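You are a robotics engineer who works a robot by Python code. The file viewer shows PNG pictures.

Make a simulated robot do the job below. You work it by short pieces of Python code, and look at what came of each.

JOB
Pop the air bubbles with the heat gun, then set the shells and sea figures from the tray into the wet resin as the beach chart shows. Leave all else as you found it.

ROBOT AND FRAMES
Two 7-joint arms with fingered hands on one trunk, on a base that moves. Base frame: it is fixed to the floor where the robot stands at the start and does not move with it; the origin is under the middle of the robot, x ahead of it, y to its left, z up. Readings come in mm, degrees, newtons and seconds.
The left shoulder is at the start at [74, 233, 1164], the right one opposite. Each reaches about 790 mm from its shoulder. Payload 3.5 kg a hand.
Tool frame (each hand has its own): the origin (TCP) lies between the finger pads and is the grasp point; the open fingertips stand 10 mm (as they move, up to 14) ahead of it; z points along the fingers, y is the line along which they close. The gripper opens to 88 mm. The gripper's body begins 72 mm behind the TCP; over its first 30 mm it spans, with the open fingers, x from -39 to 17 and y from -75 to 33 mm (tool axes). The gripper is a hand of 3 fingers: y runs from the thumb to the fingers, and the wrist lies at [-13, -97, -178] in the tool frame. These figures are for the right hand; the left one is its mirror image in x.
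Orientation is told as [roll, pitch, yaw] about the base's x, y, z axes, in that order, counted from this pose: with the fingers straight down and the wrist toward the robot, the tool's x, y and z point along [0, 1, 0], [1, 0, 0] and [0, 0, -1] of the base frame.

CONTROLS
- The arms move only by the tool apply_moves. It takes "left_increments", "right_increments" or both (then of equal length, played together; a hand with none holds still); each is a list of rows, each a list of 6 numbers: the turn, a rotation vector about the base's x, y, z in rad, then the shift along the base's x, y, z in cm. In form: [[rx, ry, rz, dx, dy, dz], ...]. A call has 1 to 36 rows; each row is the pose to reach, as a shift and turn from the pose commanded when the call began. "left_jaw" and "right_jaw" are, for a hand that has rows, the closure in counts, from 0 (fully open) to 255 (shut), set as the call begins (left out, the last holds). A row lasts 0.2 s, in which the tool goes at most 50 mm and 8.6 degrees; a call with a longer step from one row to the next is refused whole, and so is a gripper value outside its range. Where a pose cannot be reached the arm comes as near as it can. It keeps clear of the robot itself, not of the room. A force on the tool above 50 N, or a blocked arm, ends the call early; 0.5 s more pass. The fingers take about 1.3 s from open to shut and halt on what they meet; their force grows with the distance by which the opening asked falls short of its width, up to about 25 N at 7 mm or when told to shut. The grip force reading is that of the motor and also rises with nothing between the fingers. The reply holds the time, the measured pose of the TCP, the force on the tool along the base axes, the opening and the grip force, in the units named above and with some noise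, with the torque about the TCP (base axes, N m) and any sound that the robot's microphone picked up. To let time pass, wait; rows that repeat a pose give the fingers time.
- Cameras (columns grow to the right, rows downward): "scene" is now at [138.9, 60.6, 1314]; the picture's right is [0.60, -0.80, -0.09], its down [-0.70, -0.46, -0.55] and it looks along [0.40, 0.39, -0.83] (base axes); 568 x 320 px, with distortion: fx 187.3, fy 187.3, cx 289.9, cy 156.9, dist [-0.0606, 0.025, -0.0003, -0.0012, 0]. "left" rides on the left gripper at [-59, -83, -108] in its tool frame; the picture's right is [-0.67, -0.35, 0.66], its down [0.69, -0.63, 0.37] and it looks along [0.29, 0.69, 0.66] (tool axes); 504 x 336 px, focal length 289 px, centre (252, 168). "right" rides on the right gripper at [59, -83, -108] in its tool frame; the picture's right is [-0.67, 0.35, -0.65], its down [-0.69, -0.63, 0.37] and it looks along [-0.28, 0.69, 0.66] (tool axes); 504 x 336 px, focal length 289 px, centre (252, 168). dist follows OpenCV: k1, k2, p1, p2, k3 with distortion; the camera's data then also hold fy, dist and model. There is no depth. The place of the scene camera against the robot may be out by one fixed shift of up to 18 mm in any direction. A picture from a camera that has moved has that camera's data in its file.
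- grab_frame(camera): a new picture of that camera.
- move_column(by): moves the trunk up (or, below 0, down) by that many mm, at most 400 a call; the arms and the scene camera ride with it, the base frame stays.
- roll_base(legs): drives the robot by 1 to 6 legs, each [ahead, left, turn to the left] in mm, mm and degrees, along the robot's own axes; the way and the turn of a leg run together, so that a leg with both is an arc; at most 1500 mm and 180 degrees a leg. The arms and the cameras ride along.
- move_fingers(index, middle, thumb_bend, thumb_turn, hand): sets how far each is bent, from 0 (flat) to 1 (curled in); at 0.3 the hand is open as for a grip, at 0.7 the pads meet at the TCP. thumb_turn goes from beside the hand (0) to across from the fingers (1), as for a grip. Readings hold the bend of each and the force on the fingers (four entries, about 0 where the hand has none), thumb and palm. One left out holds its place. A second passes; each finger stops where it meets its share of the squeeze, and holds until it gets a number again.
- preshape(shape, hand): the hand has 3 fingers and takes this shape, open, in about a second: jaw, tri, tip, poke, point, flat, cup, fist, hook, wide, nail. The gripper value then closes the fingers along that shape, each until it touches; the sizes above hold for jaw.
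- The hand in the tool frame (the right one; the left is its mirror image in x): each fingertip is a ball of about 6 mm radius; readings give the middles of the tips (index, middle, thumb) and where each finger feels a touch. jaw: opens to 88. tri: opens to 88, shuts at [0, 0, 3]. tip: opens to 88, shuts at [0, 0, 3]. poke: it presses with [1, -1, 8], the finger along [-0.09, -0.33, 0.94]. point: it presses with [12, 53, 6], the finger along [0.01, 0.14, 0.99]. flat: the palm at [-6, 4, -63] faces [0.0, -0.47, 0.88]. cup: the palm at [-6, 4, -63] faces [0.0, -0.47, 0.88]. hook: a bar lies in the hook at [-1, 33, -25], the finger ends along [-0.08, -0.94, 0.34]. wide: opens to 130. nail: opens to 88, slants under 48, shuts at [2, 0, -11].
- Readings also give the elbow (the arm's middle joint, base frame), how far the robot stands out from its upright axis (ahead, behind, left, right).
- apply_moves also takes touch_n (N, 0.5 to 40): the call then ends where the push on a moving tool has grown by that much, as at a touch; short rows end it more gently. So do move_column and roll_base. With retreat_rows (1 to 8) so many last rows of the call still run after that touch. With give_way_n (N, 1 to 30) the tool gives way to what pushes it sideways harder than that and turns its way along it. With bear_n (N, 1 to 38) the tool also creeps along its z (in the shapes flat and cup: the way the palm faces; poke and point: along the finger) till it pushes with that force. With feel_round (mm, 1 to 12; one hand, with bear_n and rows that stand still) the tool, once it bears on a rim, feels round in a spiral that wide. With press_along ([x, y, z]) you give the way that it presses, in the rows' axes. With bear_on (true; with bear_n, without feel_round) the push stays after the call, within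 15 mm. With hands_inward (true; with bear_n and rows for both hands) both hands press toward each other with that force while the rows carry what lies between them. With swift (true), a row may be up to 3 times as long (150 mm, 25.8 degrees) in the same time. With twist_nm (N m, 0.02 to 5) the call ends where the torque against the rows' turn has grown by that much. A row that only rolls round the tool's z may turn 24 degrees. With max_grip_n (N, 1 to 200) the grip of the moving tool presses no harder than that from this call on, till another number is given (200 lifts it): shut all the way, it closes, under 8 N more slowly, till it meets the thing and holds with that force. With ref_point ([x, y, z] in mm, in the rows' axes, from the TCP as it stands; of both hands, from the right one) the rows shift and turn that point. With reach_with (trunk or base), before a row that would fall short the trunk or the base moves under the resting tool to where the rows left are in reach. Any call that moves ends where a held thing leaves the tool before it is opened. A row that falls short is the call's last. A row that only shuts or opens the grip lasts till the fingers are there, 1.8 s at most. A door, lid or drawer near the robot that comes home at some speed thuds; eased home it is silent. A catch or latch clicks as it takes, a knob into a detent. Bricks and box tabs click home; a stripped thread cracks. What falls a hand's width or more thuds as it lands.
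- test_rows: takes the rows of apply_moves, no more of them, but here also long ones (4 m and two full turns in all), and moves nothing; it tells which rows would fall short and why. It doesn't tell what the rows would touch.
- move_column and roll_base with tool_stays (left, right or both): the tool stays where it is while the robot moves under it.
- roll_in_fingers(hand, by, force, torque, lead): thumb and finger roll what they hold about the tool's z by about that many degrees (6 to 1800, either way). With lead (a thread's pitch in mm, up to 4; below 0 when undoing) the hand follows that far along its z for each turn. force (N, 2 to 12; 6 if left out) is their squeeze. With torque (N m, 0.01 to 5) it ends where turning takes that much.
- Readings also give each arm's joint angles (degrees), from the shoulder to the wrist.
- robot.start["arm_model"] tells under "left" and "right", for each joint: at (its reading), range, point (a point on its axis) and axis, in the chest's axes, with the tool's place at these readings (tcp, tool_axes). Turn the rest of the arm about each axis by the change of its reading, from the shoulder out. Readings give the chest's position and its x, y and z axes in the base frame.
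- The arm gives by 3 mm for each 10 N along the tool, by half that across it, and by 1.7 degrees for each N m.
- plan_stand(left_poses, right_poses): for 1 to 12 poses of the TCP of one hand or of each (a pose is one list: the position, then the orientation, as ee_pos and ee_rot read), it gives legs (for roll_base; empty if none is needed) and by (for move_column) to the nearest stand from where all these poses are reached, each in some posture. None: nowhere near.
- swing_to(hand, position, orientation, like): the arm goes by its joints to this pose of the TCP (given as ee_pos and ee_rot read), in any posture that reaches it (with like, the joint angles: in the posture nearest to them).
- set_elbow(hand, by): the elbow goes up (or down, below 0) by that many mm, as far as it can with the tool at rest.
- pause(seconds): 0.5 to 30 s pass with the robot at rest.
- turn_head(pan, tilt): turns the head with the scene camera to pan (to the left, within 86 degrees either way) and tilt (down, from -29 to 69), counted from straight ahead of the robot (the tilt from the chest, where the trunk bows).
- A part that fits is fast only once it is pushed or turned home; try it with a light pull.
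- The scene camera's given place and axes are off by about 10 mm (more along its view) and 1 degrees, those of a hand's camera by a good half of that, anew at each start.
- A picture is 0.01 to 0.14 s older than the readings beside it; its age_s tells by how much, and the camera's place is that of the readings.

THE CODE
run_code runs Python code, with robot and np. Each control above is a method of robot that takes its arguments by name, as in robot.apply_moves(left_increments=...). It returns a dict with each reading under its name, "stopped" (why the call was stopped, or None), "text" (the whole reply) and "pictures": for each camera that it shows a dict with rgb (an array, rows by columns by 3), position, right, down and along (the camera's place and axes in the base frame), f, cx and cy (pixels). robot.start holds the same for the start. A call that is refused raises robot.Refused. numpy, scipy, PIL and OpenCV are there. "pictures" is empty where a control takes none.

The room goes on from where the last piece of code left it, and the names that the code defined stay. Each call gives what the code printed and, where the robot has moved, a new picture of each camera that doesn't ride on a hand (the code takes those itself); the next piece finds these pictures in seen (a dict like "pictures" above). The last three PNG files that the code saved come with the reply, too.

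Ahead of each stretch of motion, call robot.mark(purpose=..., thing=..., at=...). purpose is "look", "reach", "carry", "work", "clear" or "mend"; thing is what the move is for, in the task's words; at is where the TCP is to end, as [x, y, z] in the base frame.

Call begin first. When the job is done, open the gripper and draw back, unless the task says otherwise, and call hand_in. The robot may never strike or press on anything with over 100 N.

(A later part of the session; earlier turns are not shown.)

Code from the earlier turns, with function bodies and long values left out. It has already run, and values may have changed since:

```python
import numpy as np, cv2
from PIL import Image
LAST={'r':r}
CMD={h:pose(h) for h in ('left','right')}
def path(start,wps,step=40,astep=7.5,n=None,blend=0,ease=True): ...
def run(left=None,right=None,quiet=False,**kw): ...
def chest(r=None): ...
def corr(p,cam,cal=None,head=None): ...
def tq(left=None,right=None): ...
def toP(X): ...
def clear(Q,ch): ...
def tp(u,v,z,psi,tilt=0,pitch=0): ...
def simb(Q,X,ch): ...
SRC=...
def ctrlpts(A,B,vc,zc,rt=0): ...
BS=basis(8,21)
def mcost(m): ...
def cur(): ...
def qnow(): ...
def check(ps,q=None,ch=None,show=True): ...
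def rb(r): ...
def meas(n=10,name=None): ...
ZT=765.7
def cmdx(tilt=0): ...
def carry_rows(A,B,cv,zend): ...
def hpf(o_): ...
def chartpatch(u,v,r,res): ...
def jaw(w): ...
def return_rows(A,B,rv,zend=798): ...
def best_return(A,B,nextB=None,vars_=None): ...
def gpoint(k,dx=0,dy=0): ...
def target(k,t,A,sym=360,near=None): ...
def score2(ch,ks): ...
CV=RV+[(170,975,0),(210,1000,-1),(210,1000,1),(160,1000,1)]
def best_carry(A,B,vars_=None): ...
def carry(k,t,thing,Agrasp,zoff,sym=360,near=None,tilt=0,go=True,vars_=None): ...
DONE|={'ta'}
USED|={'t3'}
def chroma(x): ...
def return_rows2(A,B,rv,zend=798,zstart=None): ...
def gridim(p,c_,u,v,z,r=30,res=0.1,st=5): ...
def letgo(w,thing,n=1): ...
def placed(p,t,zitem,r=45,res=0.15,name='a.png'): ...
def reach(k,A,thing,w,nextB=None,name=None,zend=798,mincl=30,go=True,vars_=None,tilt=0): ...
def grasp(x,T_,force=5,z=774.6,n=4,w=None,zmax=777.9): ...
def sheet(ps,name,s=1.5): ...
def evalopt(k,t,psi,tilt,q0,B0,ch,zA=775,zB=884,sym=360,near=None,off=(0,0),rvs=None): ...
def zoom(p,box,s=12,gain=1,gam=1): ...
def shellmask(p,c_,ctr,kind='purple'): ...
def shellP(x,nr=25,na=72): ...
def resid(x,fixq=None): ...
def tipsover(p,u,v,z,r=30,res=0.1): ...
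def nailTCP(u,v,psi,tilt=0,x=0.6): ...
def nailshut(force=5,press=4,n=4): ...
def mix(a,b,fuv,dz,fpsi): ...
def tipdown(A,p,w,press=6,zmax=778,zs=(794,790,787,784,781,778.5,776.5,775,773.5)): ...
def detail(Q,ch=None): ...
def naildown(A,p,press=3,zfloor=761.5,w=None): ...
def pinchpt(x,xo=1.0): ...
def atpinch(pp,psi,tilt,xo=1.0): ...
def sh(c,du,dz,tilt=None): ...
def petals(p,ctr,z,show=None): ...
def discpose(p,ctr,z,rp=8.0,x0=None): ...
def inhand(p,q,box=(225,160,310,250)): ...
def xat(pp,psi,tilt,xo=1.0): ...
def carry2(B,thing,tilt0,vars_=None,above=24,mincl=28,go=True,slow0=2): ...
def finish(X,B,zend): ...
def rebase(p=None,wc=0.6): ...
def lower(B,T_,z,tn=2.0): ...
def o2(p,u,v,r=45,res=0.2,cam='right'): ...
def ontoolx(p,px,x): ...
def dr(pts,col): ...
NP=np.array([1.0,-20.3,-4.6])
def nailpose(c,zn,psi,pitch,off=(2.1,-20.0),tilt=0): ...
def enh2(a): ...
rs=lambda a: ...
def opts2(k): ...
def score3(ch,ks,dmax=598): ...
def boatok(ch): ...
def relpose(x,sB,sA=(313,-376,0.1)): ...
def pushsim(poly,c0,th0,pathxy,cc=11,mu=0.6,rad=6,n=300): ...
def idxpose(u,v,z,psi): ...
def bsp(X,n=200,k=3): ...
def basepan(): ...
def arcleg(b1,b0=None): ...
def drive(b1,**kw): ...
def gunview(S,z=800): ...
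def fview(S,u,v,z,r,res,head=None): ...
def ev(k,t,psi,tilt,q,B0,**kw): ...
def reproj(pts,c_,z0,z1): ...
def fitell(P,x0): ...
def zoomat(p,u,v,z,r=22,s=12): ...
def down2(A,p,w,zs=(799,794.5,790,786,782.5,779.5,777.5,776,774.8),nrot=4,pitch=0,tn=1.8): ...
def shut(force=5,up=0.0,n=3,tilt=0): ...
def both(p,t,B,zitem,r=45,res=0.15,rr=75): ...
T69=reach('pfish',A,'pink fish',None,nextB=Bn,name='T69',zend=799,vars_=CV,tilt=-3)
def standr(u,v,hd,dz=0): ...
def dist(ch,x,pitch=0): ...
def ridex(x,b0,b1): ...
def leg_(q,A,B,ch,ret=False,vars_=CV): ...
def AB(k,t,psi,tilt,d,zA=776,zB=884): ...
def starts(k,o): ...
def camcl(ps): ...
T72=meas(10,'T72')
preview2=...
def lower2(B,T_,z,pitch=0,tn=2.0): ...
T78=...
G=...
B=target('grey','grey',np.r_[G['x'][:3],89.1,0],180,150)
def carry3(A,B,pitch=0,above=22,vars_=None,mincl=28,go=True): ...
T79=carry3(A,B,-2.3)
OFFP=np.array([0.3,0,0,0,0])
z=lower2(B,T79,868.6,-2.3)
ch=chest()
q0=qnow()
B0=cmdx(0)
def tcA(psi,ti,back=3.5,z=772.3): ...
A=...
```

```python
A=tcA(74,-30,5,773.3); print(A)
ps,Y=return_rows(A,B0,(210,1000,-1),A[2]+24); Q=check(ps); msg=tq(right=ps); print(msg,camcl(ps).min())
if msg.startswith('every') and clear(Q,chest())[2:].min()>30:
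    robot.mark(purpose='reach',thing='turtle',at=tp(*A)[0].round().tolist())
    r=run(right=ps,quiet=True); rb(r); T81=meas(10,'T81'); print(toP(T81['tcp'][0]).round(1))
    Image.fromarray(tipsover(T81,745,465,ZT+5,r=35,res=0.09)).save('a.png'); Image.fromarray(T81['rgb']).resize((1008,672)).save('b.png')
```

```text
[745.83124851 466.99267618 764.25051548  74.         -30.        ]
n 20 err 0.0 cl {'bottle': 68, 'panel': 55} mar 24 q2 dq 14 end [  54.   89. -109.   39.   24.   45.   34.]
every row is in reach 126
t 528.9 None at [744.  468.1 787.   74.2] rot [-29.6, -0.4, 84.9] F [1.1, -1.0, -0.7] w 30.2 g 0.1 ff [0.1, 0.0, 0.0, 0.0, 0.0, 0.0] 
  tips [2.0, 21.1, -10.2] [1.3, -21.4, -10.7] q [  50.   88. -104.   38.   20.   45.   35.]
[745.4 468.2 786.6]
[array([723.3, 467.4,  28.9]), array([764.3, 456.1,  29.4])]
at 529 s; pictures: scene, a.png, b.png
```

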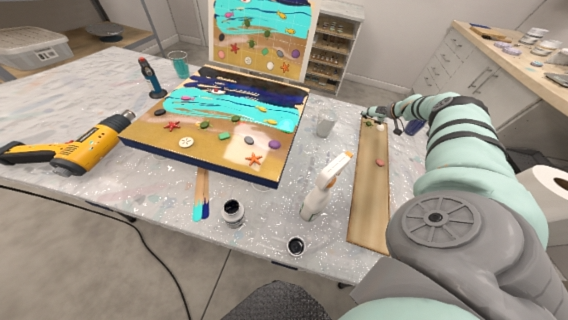

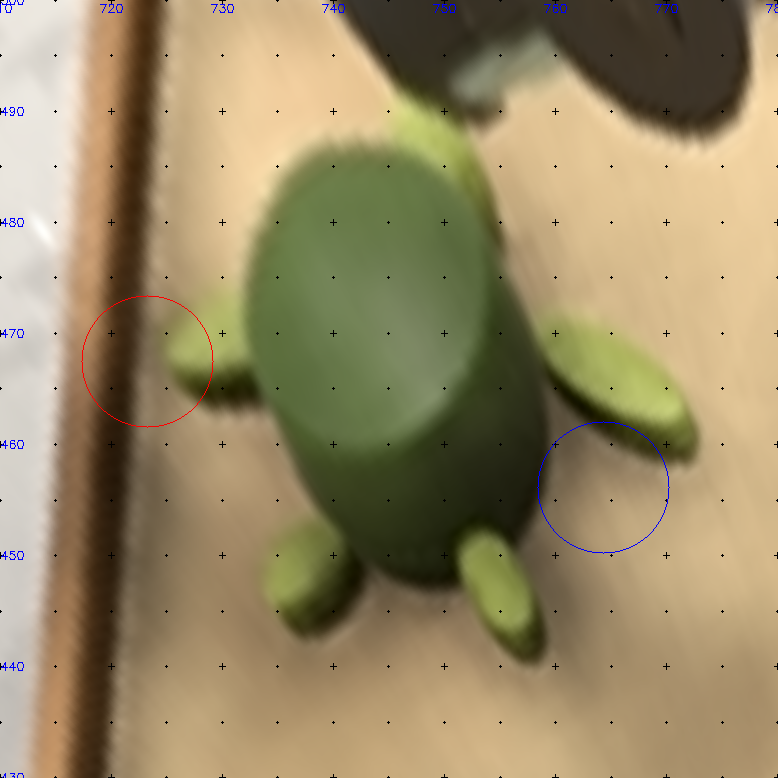

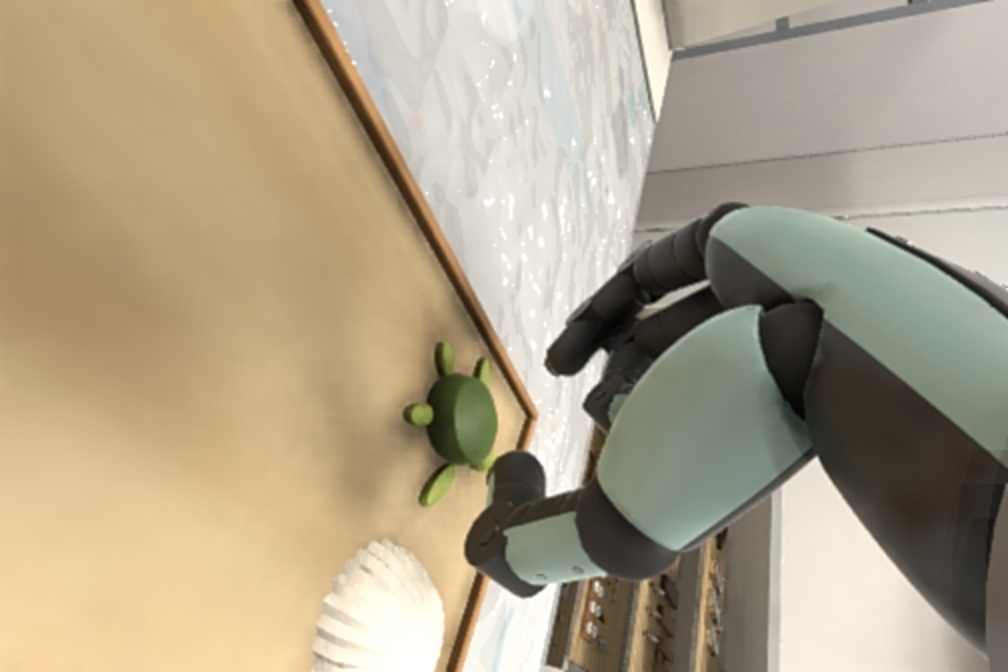

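```python
SRC['tc']=(745.3,467.3,84)
A=np.array([746.3,466.4,764.5,74,-30.])
r=down2(A,T81,27,zs=(782,777.5,773.5,770,767.5,765.8,764.3,763),pitch=-1.5,tn=1.8)
if cur()[2]<767.5:
    G=nailshut(force=2.5,press=2.5,n=3); G['x']=np.r_[0.5*(toP(G['tcp'][0])+cur()[:3]),74,-30]; print(G['x'])
else: G=meas(6)
Image.fromarray(tipsover(G,745,465,ZT+5,r=35)).save('a.png'); Image.fromarray(G['rgb'][120:300,160:360]).resize((800,720),Image.BICUBIC).save('b.png')
```

```text
n 8 err 0.0 cl {} mar 29 q4 dq 2 end [  46.   83. -102.   31.   23.   48.   32.]
t 530.7 None at [746.2 466.6 764.6  74.7] rot [-30.1, -1.7, 85.4] F [-0.5, -0.1, 2.1] w 26.1 g 0.0 ff [0.0, 0.0, 0.0, 0.0, 1.5, 0.1] 
  tips [0.6, 19.1, -10.5] [1.3, -19.7, -10.9] q [  45.   84. -101.   31.   24.   49.   32.]
  >> right_touch: [-, -, [6.4, -15.9, -4.9]]
t 532.1 None at [745.7 466.9 765.1  74.7] rot [-30.1, -1.7, 85.4] F [0.4, 1.3, 3.0] w 17.7 g 2.6 ff [3.7, 0.1, 0.0, 0.0, 5.2, 0.0] 
  tips [2.0, 14.9, -9.5] [1.1, -17.3, -10.2] q [  45.   84. -101.   32.   24.   48.   31.]
  >> right_touch: [[-1.7, 11.2, -4.7], -, [0.8, -13.0, -5.6]]
['right_mean force: [0.3, -0.06, 1.79]', 'right_bend: [0.72, 0.96, 0.5, 1.0]']
[744.9 466.1 764.7]
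[745.33810798 466.45860769 764.90257511  74.         -30.        ]
[array([729.1, 463.7,   6.7]), array([760.2, 455.6,   6.7])]
at 532 s; pictures: scene, a.png, b.png
```

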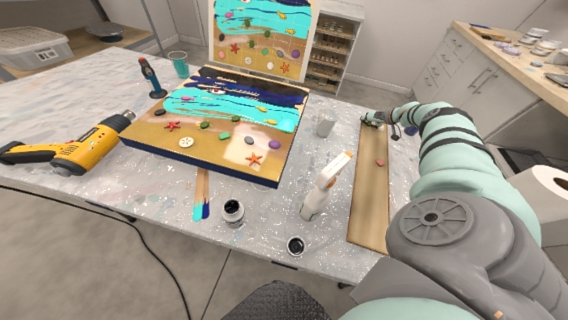

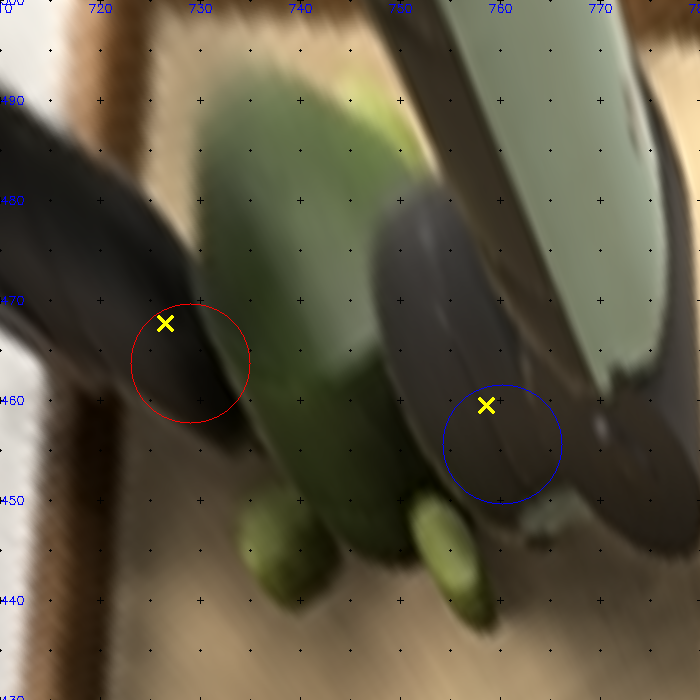

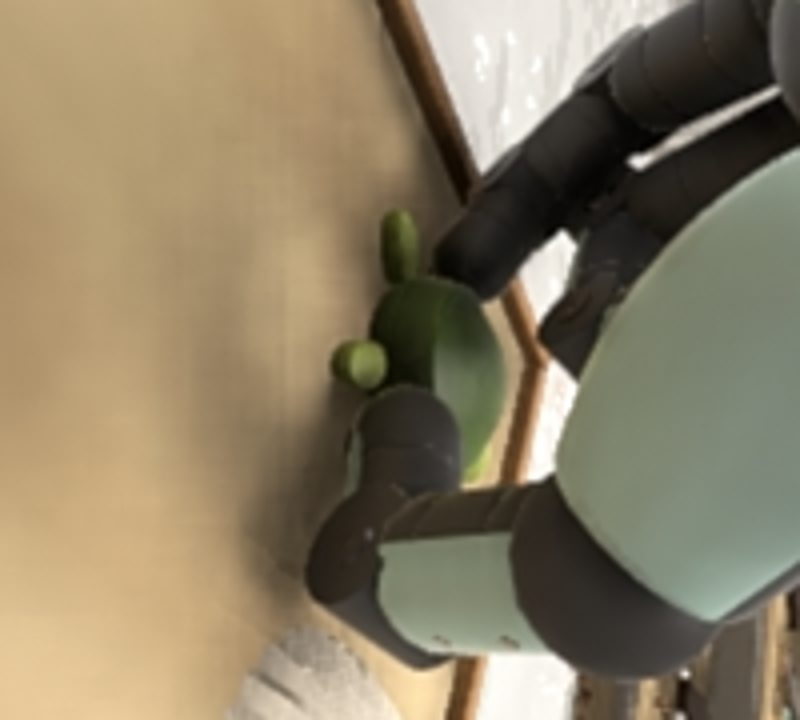

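```python
c0=cmdx(-30); P_,R_=CMD['right']; pp=toP(P_+R_@[1.3,0,-11.2]); print(c0,pp)
def atp(pp,psi,tilt,pitch,xo=1.3):
    P_,R_=tp(*pp,psi,tilt,pitch); return (P_-R_@[xo,0,-11.2],R_)
f=np.cumsum([0.3,0.7,1,1,1,1,1,1,1,0.6,0.25]); f/=f[-1]; e=np.array([756,335,pp[2]-0.6])
ps=[atp(pp+(e-pp)*t,74.5+6*t,-30*(1-t),-1.6-0.7*t) for t in f]; Q=check(ps); msg=tq(right=ps); print(msg)
robot.mark(purpose='work',thing='turtle',at=ps[-1][0].round().tolist())
r=run(right=ps,bear_n=2.5,press_along=[0,0,-1],quiet=True); rb(r)
T82=meas(10,'T82'); print(toP(T82['tcp'][0]).round(1))
Image.fromarray(tipsover(T82,756,340,ZT+3,r=35)).save('a.png'); Image.fromarray(T82['rgb'][120:300,160:360]).resize((800,720),Image.BICUBIC).save('b.png')
```

```text
[746.3        466.4        763.          74.75012853 -30.        ] [744.72846257 459.85574712 772.04616075]
n 11 err 0.0 cl {} mar 29 q4 dq 3 end [  48.   94. -110.   49.    7.   72.   39.]
every row is in reach
t 534.7 None at [755.7 336.9 761.6  80.5] rot [0.1, -2.9, 91.2] F [0.0, 0.3, 1.7] w 16.6 g 2.7 ff [4.2, 0.0, 0.0, 0.1, 2.9, 0.1] 
  tips [1.6, 13.3, -10.3] [2.5, -15.9, -11.6] q [  46.   94. -108.   48.    7.   73.   39.]
  >> right_touch: [[3.7, 8.9, -6.1], -, [3.1, -12.1, -8.2]]
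[755.7 336.5 760.3]
[array([742.8, 337. ,   5.5]), array([771.5, 331.2,   5.4])]
at 535 s; pictures: scene, a.png, b.png
```

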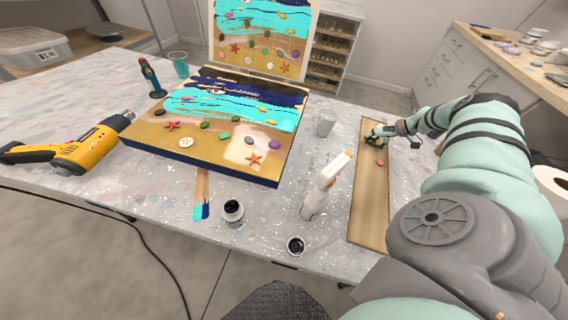

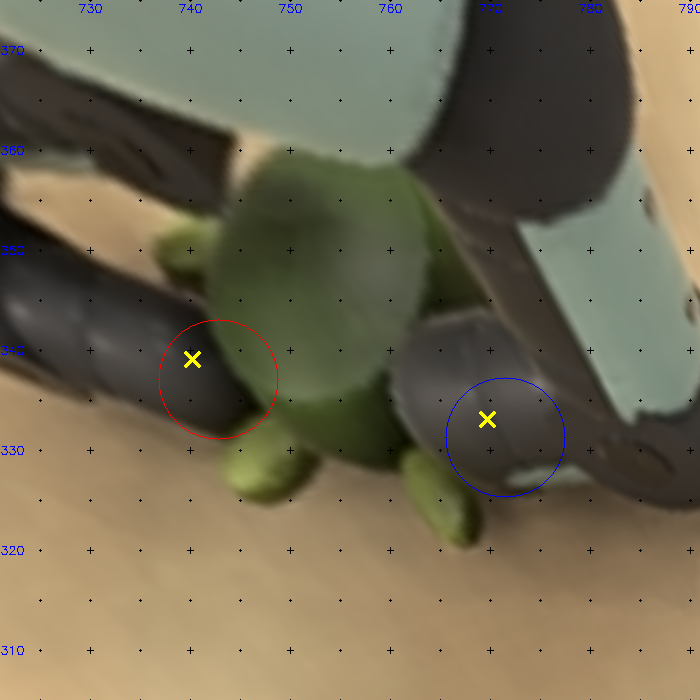

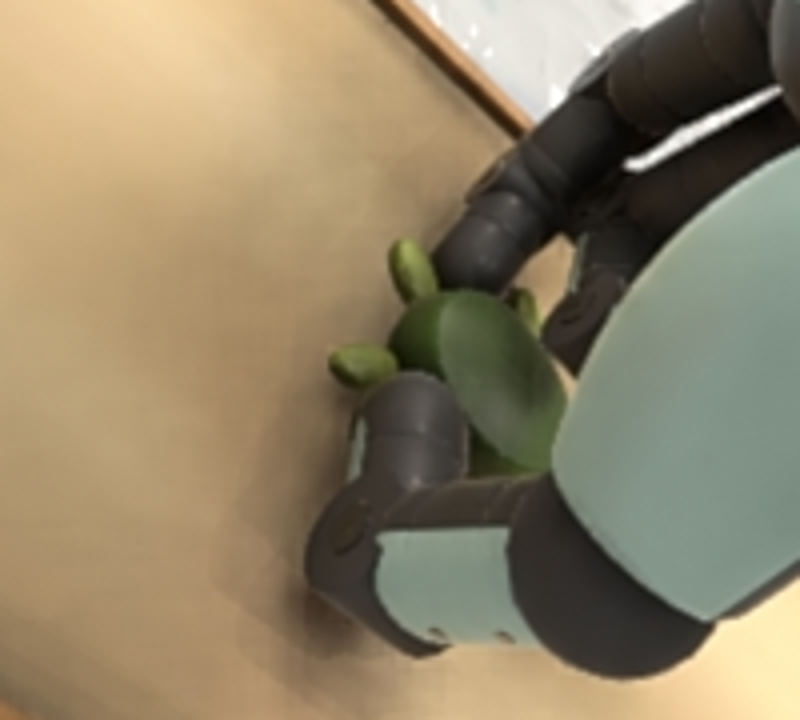

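```python
rebase(T82); c0=cmdx(0); c0[3]=80.5; print(c0)
robot.mark(purpose='reach',thing='turtle',at=tp(*(c0+[0.3,6.3,0,0,0]))[0].round().tolist())
r=run(right=[tp(*(c0+[0,0.5,0.7,0,0]),-2.3),tp(*(c0+[0.2,3.5,0.7,0,0]),-2.3),tp(*(c0+[0.3,6.3,0.2,0,0]),-2.3)],right_jaw=jaw(26.5),quiet=True); rb(r)
G=nailshut(force=3.5,press=3,n=4); G['x']=np.r_[0.5*(toP(G['tcp'][0])+cur()[:3]),80.5,0]; print(G['x'])
Image.fromarray(tipsover(G,756,340,ZT+3,r=35)).save('a.png'); Image.fromarray(G['rgb'][120:300,160:360]).resize((800,720),Image.BICUBIC).save('b.png')
```

```text
[755.71233695 336.61801929 760.79115475  80.5          0.        ]
t 536.4 None at [755.6 342.7 760.6  80.5] rot [0.1, -2.8, 91.2] F [0.7, -0.1, 1.5] w 26.4 g 0.1 ff [0.1, 0.1, 0.1, 0.0, 1.1, 0.0] 
  tips [0.5, 19.3, -10.9] [0.6, -19.2, -11.5] q [  46.   93. -108.   45.    6.   75.   39.]
  >> right_touch: [-, -, [1.1, -20.0, -6.7]]
t 538.4 None at [755.5 342.4 760.4  80.5] rot [0.0, -2.8, 91.2] F [1.0, -0.1, 3.7] w 18.9 g 2.8 ff [3.8, 0.0, 0.1, 0.1, 5.9, 0.0] 
  tips [1.4, 14.6, -11.1] [1.4, -15.9, -12.0] q [  46.   93. -108.   45.    6.   75.   39.]
  >> right_touch: [[0.4, 10.3, -8.3], -, [0.8, -13.3, -9.5]]
['right_mean force: [-0.26, -0.39, 3.17]', 'right_bend: [0.72, 0.97, 0.5, 1.0]']
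[756.2 342.3 760.8]
[755.86771406 342.32047556 760.60927645  80.5          0.        ]
[array([742.1, 343.2,   6.9]), array([772.2, 338.1,   6.4])]
at 538 s; pictures: scene, a.png, b.png
```

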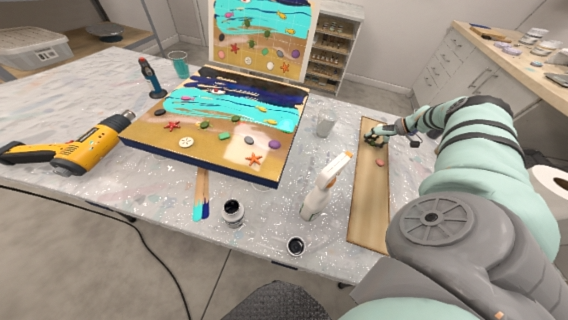

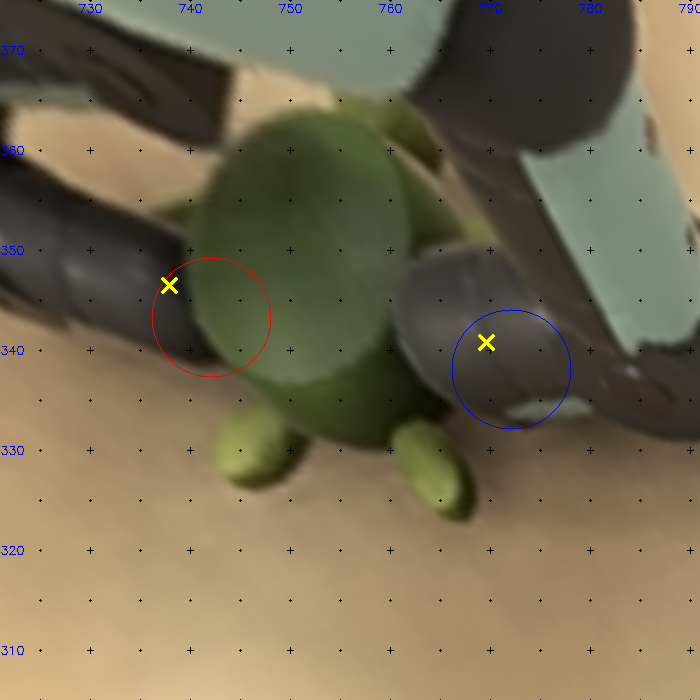

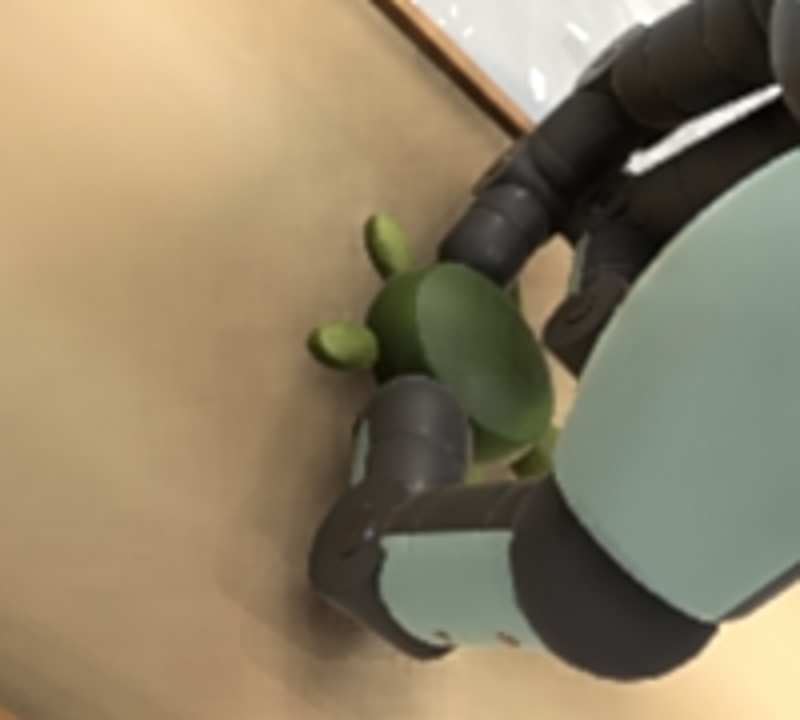

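```python
robot.mark(purpose='carry',thing='turtle',at=tp(169,189,869,120)[0].round().tolist())
print(cmdx(0)); p_,R_=CMD['right']; r=run(right=[(p_+[0,0,4],R_),(p_+[0,0,10],R_)],quiet=True); rb(r)
H1=meas(8); print(toP(H1['tcp'][0]).round(1)); r=robot.pause(seconds=1.5); LAST['r']=r; rb(r); H2=meas(8)
Image.fromarray(np.vstack([inhand(G,H1,(225,160,315,255)),inhand(H1,H2,(225,160,315,255))])).save('a.png')
```

```text
[756.01233695 342.91801929 760.99115475  80.5          0.        ]
t 539.4 None at [755.2 342.9 768.3  80.5] rot [0.1, -2.8, 91.2] F [0.5, 0.1, 0.0] w 18.4 g 3.9 ff [3.0, 0.0, 0.0, 0.1, 2.9, 0.0] 
  tips [2.3, 14.5, -9.4] [1.4, -15.9, -12.0] q [  47.   94. -108.   47.    5.   74.   40.]
  >> right_touch: [[0.8, 10.8, -8.0], -, [1.3, -11.1, -10.2]]
[754.3 341.8 768.3]
t 540.9 None at [755.4 342.9 768.1  80.5] rot [0.1, -2.8, 91.2] F [-1.3, 0.2, -0.3] w 18.4 g 3.7 ff [2.9, 0.0, 0.0, 0.1, 2.9, 0.0] 
  tips [2.3, 14.5, -9.4] [1.4, -15.9, -12.0] q [  47.   94. -108.   47.    5.   74.   40.]
  >> right_touch: [[1.6, 11.0, -8.6], -, [0.9, -10.9, -10.6]]
at 541 s; pictures: scene, a.png
```

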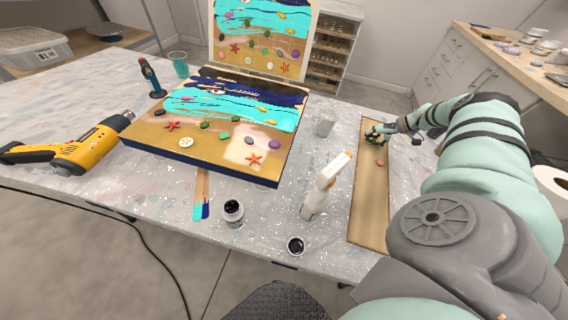

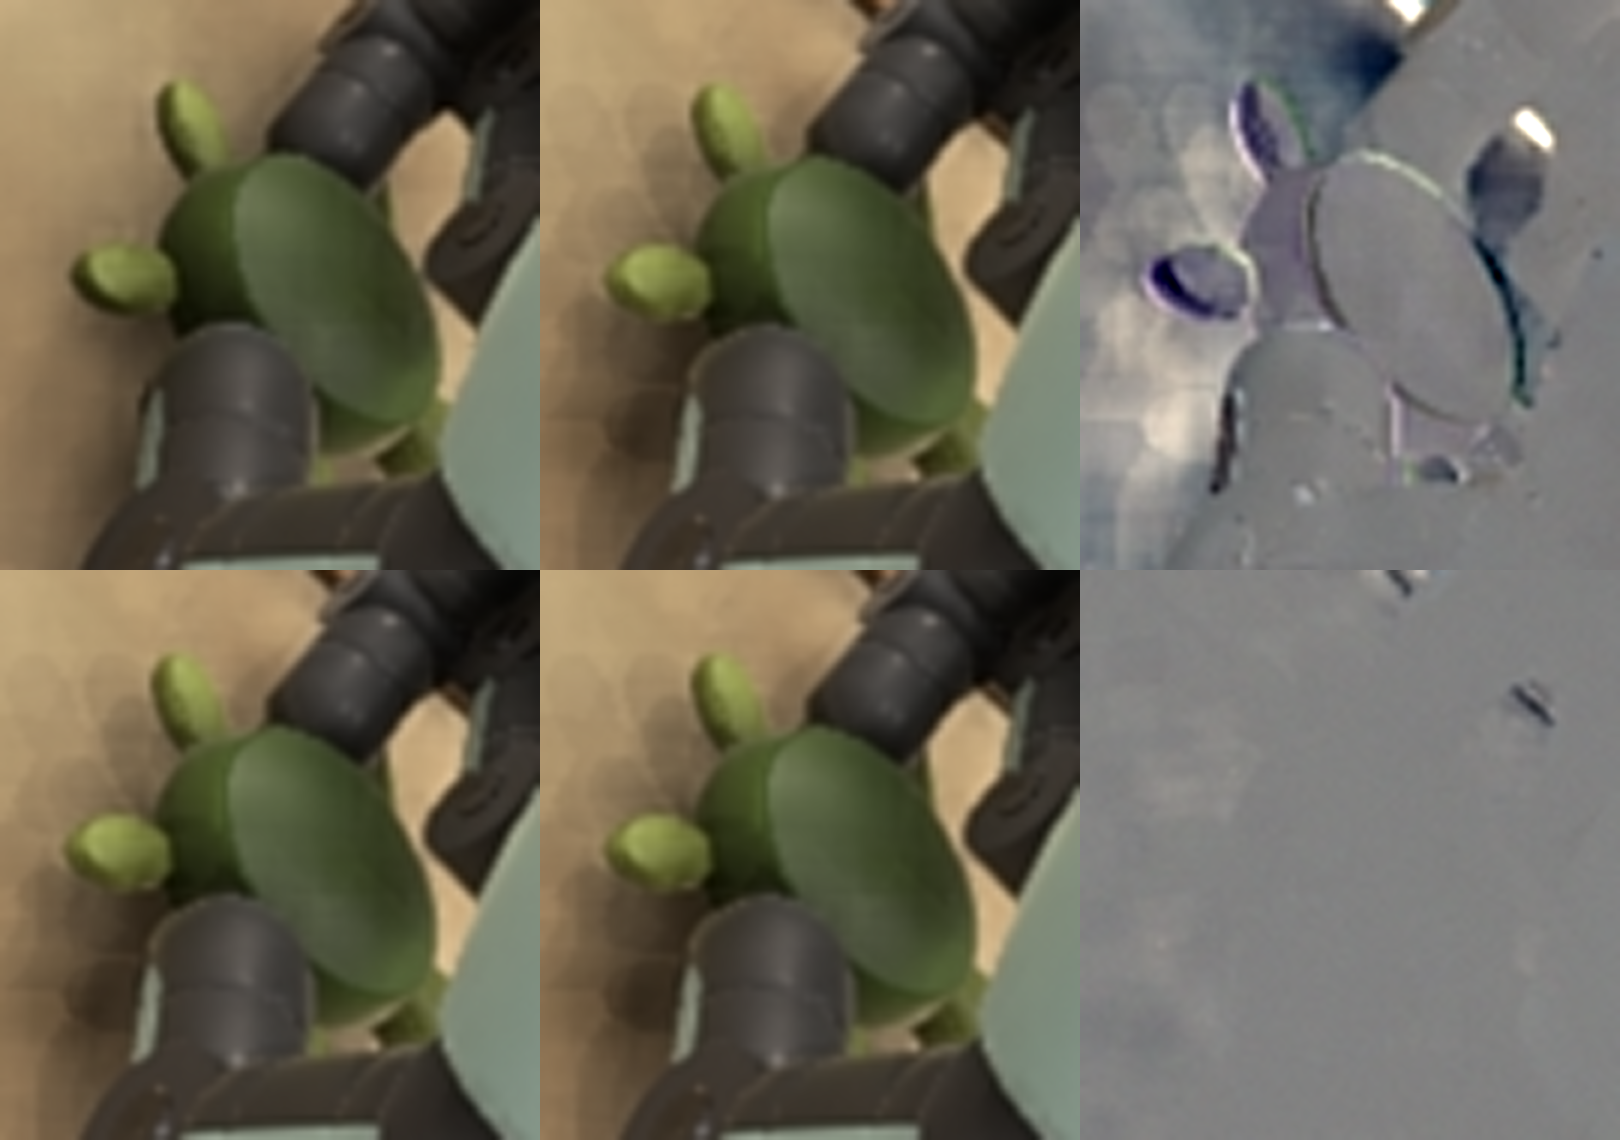

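```python
SRC['tc']=(755.5,346.4,85); A=cmdx(0); A[3]=80.5; B=target('tc','t1',G['x'],360,116); B[2]=868.8; B[4]=-2; print(B,dist(chest(),B))
OFFP=np.array([0.8,0.5,0,0,0])
T83=carry3(A,B,-2.3)
if T83 is not None:
    both(T83,'t1',B,8); preview2(T83,'t1',B,B[2]+4.6+3,-2.3)
```

```text
[169.84113281 189.26916133 868.8        115.5         -2.        ] 586
(250, 1030, -1) c 35 cl 34 mar 24
n 22 err 0.0 cl {'bottle': 38, 'panel': 66} mar 24 q2 dq 10 end [ 87.  44. -67.  40. -82.  73. 100.]
every row is in reach
t 546.4 None at [170.1 187.5 888.4 115.8] rot [-1.8, -2.6, 126.5] F [0.3, -0.7, -0.4] w 17.4 g 3.0 ff [2.8, 0.0, 0.0, 0.0, 3.0, 0.0] 
  tips [3.8, 13.9, -11.4] [0.8, -15.9, -10.6] q [ 87.  47. -67.  44. -82.  72. 101.]
  >> right_touch: [[-0.2, 10.1, -7.8], -, [0.2, -10.6, -10.1]]
[170.6 188.5 887. ]
at 546 s; pictures: scene, c.png, a.png
```

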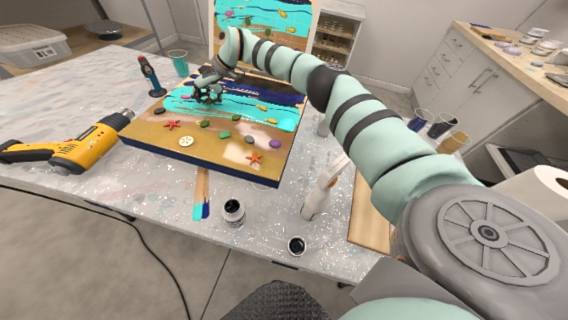

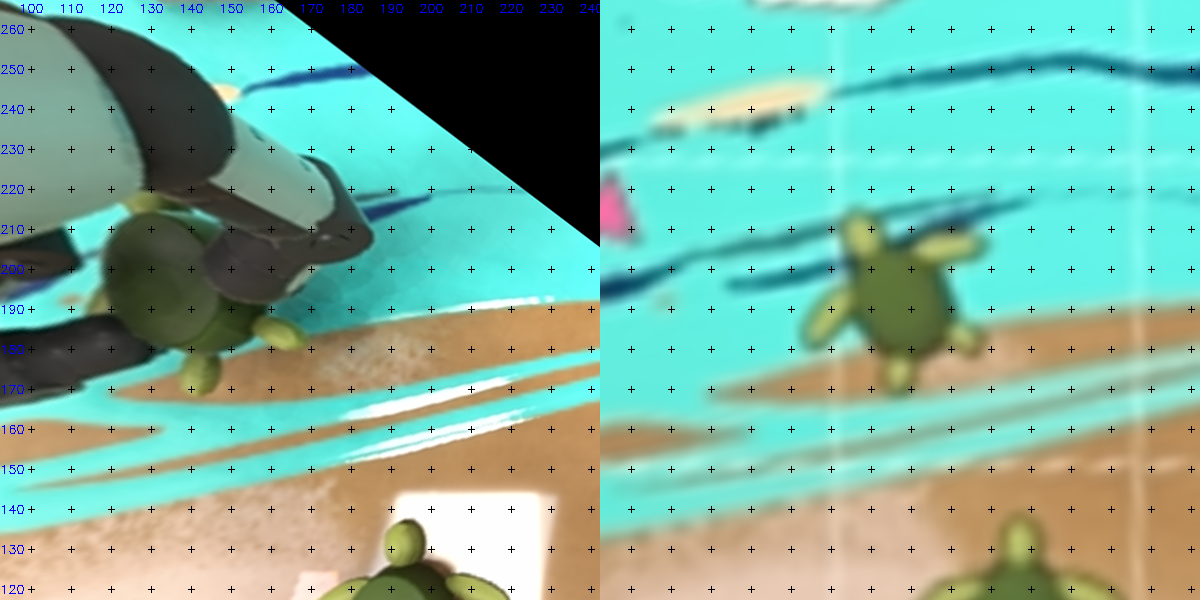

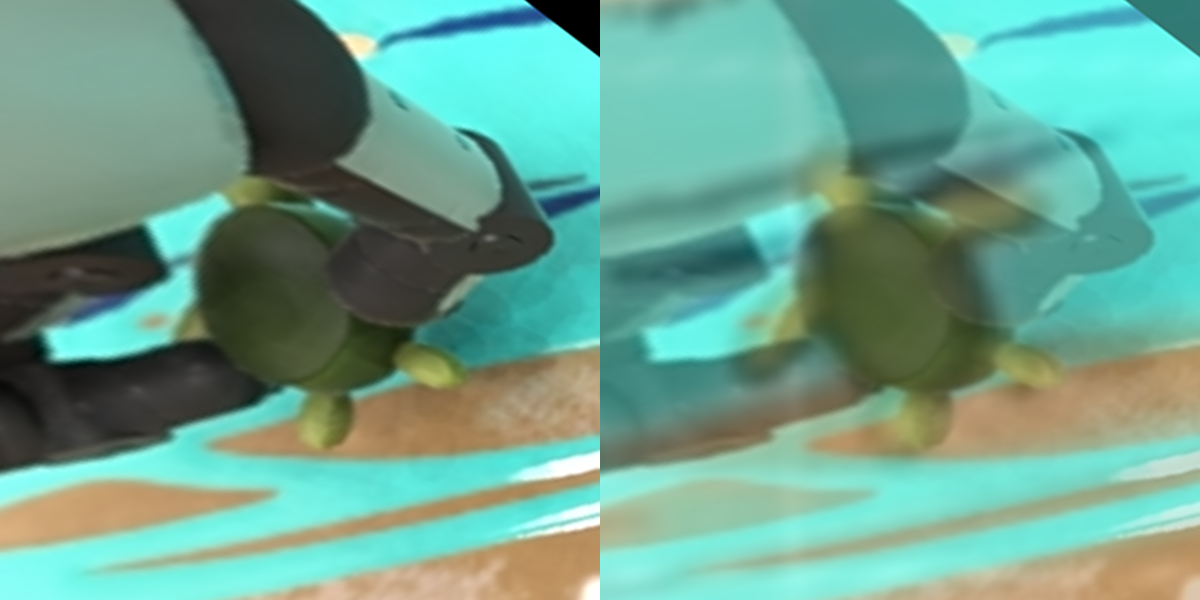

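```python
B[0]-=3.2; OFFP=np.array([0.3,0.6,0,0,0])
z=lower2(B,T83,868.8,-2.3)
if 867.5<z<871.0:
    T84=letgo(29,'turtle'); placed(T84,'t1',2); Image.fromarray(T84['rgb']).resize((1008,672)).save('b.png')
```

```text
t 547.6 None at [166.9 192.8 870.1 115.7] rot [-1.8, -2.6, 126.4] F [0.0, -0.2, -0.6] w 17.4 g 2.7 ff [2.8, 0.0, 0.1, 0.0, 2.9, 0.0] 
  tips [3.8, 13.9, -11.4] [0.8, -15.9, -10.6] q [ 86.  44. -67.  39. -81.  72.  98.]
  >> right_touch: [[-0.2, 9.3, -7.8], -, [0.6, -10.5, -10.3]]
z 869.5 [167.7 191.3 869.2]
t 549.0 None at [166.8 192.8 870.4 115.7] rot [-1.8, -2.6, 126.4] F [-0.6, 0.6, -0.6] w 27.9 g 0.1 ff [0.0, 0.0, 0.0, 0.0, 0.0, 0.0] 
  tips [1.3, 19.2, -9.6] [0.8, -20.3, -11.2] q [ 86.  44. -67.  39. -81.  72.  98.]
at 549 s; pictures: scene, a.png, b.png
```

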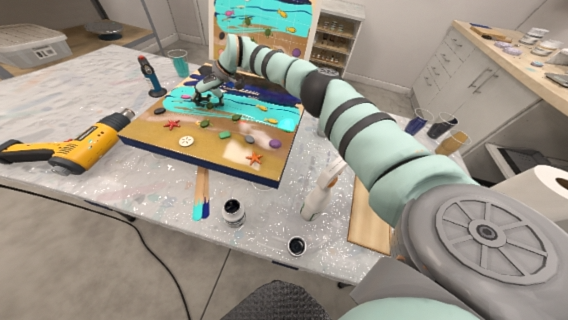

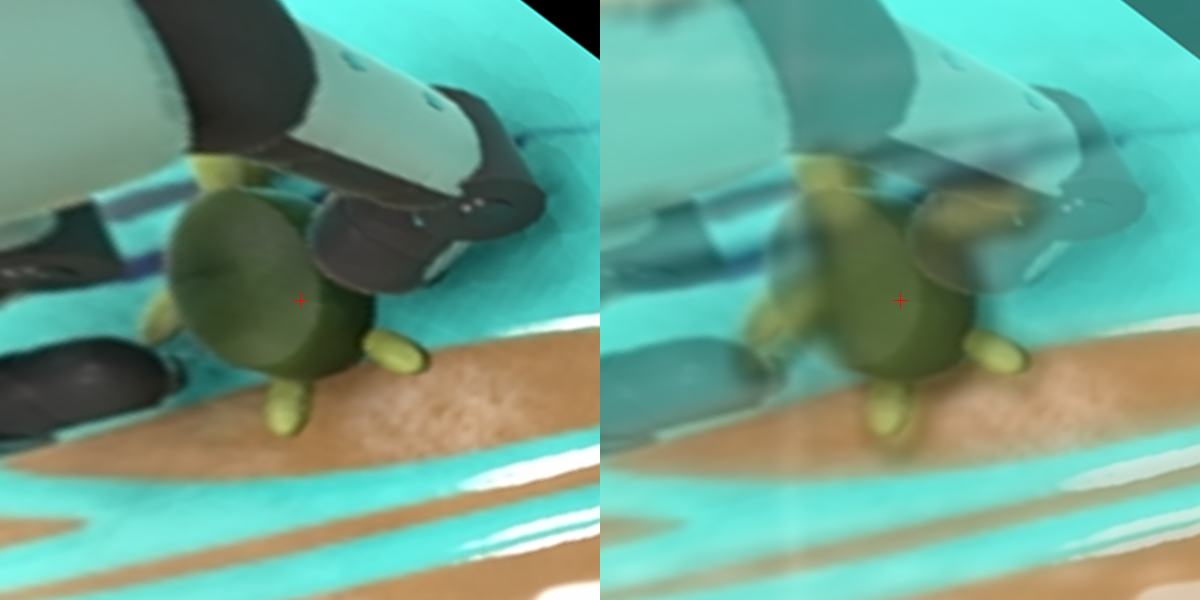

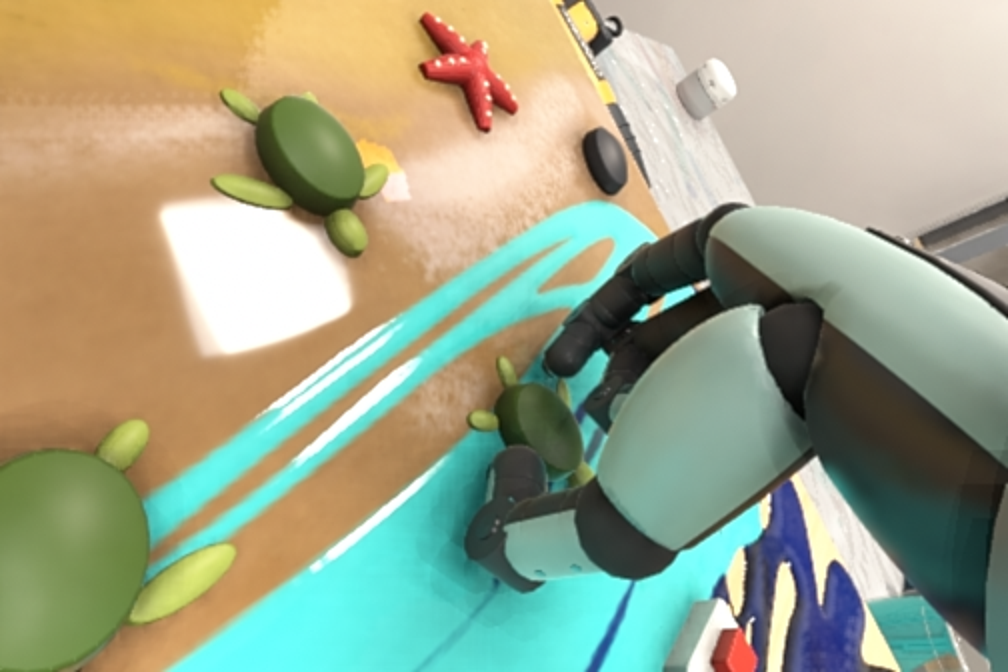

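```python
DONE.add('tc'); USED.add('t1')
import linecache
ks=[k for k in linecache.cache if k.startswith('code')]; print(len(ks),NP)
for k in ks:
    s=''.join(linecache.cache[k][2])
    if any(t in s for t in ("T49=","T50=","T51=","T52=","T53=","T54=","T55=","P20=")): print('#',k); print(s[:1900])
```

```text
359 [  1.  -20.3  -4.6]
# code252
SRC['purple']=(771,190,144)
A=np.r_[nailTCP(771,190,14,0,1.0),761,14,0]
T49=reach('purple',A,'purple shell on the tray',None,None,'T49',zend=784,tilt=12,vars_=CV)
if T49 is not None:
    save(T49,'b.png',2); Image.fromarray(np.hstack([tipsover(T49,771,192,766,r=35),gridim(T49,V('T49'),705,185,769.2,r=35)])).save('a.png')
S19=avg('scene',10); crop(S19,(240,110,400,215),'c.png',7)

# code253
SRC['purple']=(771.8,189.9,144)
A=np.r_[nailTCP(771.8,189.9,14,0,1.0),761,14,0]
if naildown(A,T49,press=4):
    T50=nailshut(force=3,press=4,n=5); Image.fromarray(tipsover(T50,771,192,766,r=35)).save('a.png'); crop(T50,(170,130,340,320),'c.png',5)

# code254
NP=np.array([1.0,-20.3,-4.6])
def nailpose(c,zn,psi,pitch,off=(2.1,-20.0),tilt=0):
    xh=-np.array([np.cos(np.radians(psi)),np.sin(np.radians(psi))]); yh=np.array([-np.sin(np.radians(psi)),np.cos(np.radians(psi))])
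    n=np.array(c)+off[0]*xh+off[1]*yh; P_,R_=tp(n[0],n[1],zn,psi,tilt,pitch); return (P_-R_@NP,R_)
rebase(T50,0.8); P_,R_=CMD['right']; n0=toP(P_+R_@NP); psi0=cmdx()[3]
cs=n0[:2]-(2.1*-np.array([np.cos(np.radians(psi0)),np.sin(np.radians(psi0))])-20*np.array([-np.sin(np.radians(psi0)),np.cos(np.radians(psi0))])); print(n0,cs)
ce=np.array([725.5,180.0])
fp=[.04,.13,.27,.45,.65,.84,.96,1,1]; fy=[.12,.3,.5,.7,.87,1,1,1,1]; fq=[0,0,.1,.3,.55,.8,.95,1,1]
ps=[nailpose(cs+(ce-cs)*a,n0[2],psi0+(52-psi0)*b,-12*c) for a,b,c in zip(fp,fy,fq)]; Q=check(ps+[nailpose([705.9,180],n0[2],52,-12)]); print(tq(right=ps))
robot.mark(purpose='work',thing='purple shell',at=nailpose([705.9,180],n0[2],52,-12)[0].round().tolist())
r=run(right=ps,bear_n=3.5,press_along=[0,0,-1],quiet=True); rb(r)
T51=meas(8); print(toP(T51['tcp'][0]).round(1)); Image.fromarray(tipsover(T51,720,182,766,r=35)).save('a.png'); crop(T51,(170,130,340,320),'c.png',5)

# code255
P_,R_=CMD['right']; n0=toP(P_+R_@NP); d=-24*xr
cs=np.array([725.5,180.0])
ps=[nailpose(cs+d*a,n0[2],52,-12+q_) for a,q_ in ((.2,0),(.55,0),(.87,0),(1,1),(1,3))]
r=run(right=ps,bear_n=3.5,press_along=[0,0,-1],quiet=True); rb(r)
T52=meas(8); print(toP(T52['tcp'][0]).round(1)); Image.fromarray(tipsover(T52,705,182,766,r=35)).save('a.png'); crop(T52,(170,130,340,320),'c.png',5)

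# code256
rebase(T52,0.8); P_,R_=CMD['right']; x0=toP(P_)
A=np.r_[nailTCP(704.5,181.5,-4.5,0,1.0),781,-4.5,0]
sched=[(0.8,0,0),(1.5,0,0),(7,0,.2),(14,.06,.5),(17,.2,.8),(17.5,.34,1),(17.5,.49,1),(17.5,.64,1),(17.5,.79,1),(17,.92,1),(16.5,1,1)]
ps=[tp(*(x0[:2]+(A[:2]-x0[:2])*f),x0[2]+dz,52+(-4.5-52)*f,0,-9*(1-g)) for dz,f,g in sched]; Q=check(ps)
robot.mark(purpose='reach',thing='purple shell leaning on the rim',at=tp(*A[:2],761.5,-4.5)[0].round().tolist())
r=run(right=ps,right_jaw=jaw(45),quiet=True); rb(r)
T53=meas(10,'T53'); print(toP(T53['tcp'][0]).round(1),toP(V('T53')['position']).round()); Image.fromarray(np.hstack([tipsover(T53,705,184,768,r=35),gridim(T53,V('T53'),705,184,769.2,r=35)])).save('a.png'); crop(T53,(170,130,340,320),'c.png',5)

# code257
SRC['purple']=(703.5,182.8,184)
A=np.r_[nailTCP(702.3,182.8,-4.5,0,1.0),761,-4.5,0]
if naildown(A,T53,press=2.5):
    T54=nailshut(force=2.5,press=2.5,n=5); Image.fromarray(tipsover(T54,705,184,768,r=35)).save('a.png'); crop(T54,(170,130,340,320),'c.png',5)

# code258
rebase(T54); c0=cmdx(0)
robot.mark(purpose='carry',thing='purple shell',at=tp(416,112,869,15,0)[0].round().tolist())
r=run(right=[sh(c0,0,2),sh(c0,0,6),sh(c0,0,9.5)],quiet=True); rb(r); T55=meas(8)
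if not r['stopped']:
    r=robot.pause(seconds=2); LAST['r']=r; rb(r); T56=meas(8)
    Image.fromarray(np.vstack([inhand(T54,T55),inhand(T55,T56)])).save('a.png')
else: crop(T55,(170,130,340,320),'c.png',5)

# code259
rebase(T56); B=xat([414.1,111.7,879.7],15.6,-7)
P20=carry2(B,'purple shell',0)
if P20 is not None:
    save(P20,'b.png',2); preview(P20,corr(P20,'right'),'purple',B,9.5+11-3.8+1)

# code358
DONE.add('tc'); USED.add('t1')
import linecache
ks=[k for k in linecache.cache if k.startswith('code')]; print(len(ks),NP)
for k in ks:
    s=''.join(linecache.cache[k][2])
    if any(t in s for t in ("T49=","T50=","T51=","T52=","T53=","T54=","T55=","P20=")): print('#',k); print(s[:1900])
at 549 s; pictures: none, as the robot has not moved
```

```python
ch=chest(); q0=qnow(); B0=cmdx(-2); print(B0,q0)
ims=[gridim(T81,corr(T81,'right'),797,464,ZT+3,r=30,res=0.1),gridim(T69,corr(T69,'right'),797,464,ZT+3,r=30,res=0.1)]
ims2=[gridim(T78,corr(T78,'right'),783,252,ZT+3,r=30,res=0.1),gridim(T72,corr(T72,'right'),783,252,ZT+3,r=30,res=0.1)]
Image.fromarray(np.vstack([np.hstack(ims),np.hstack(ims2)])).save('a.png')
def rimu(v): return 708.5+0.0787*(v-330)
for psi,ti in ((4,0),(10,0),(16,0),(4,-6),(10,-6),(4,6)):
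    A=np.r_[796.5,464,762,psi,ti]; out=[]
    for cv in CV:
        Qe,m=simb(q0[None],(BS@ctrlpts(A[None],B0[None],*cv))[:,::-1],ch); out.append((round(mcost(m)[0]),cv,round(m['cl'][0]),round(m['mar'][0]),round(m['q6'][0]),Qe[0].round().astype(int).tolist()))
    out.sort(key=lambda t:(t[0],-t[3])); print(psi,ti,dist(ch,A),out[0])
    X=np.array([A+(np.array([735,310,762,124,0])-A)*t for t in np.linspace(0,1,18)]); Q=check([tp(*x) for x in X],np.array(out[0][5],float))
```

```text
[166.94113281 189.86916133 868.8        115.58031193  -2.        ] [ 85.8  43.7 -66.9  39.  -81.2  72.3  97.9]
4 0 590 (25, (250, 1030, -1), 48, 19, 26, [48, 87, -100, 35, -19, 26, 150])
n 18 err 0.0 cl {} mar 22 q7 dq 13 end [ 41.  84. -81.  31. -47. 106.  11.]
10 0 595 (25, (250, 1030, -1), 48, 20, 30, [48, 85, -103, 30, -6, 32, 132])
n 18 err 0.0 cl {} mar 20 q4 dq 11 end [ 46.  84. -93.  31. -39. 105.   9.]
16 0 601 (25, (250, 1030, -1), 48, 12, 37, [46, 81, -106, 22, 2, 40, 119])
n 18 err 0.2 cl {'cups': 67} mar 13 q4 dq 9 end [  51.   84. -104.   31.  -32.  105.    7.]
4 -6 584 (10000, (250, 1030, -1), 48, -1, 23, [47, 88, -93, 40, -48, 23, 172])
n 18 err 0.0 cl {} mar 1 q7 dq 15 end [ 34.  83. -63.  31. -60. 108.  14.]
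10 -6 587 (25, (250, 1030, -1), 48, 19, 24, [48, 88, -98, 38, -27, 24, 149])
n 18 err 0.0 cl {} mar 23 q7 dq 13 end [ 39.  84. -75.  31. -51. 106.  12.]
4 6 597 (25, (250, 1030, -1), 48, 18, 32, [47, 84, -105, 28, 1, 34, 135])
n 18 err 0.1 cl {'cups': 66} mar 13 q4 dq 11 end [  49.   84. -100.   31.  -35.  105.    8.]
at 549 s; pictures: a.png
```

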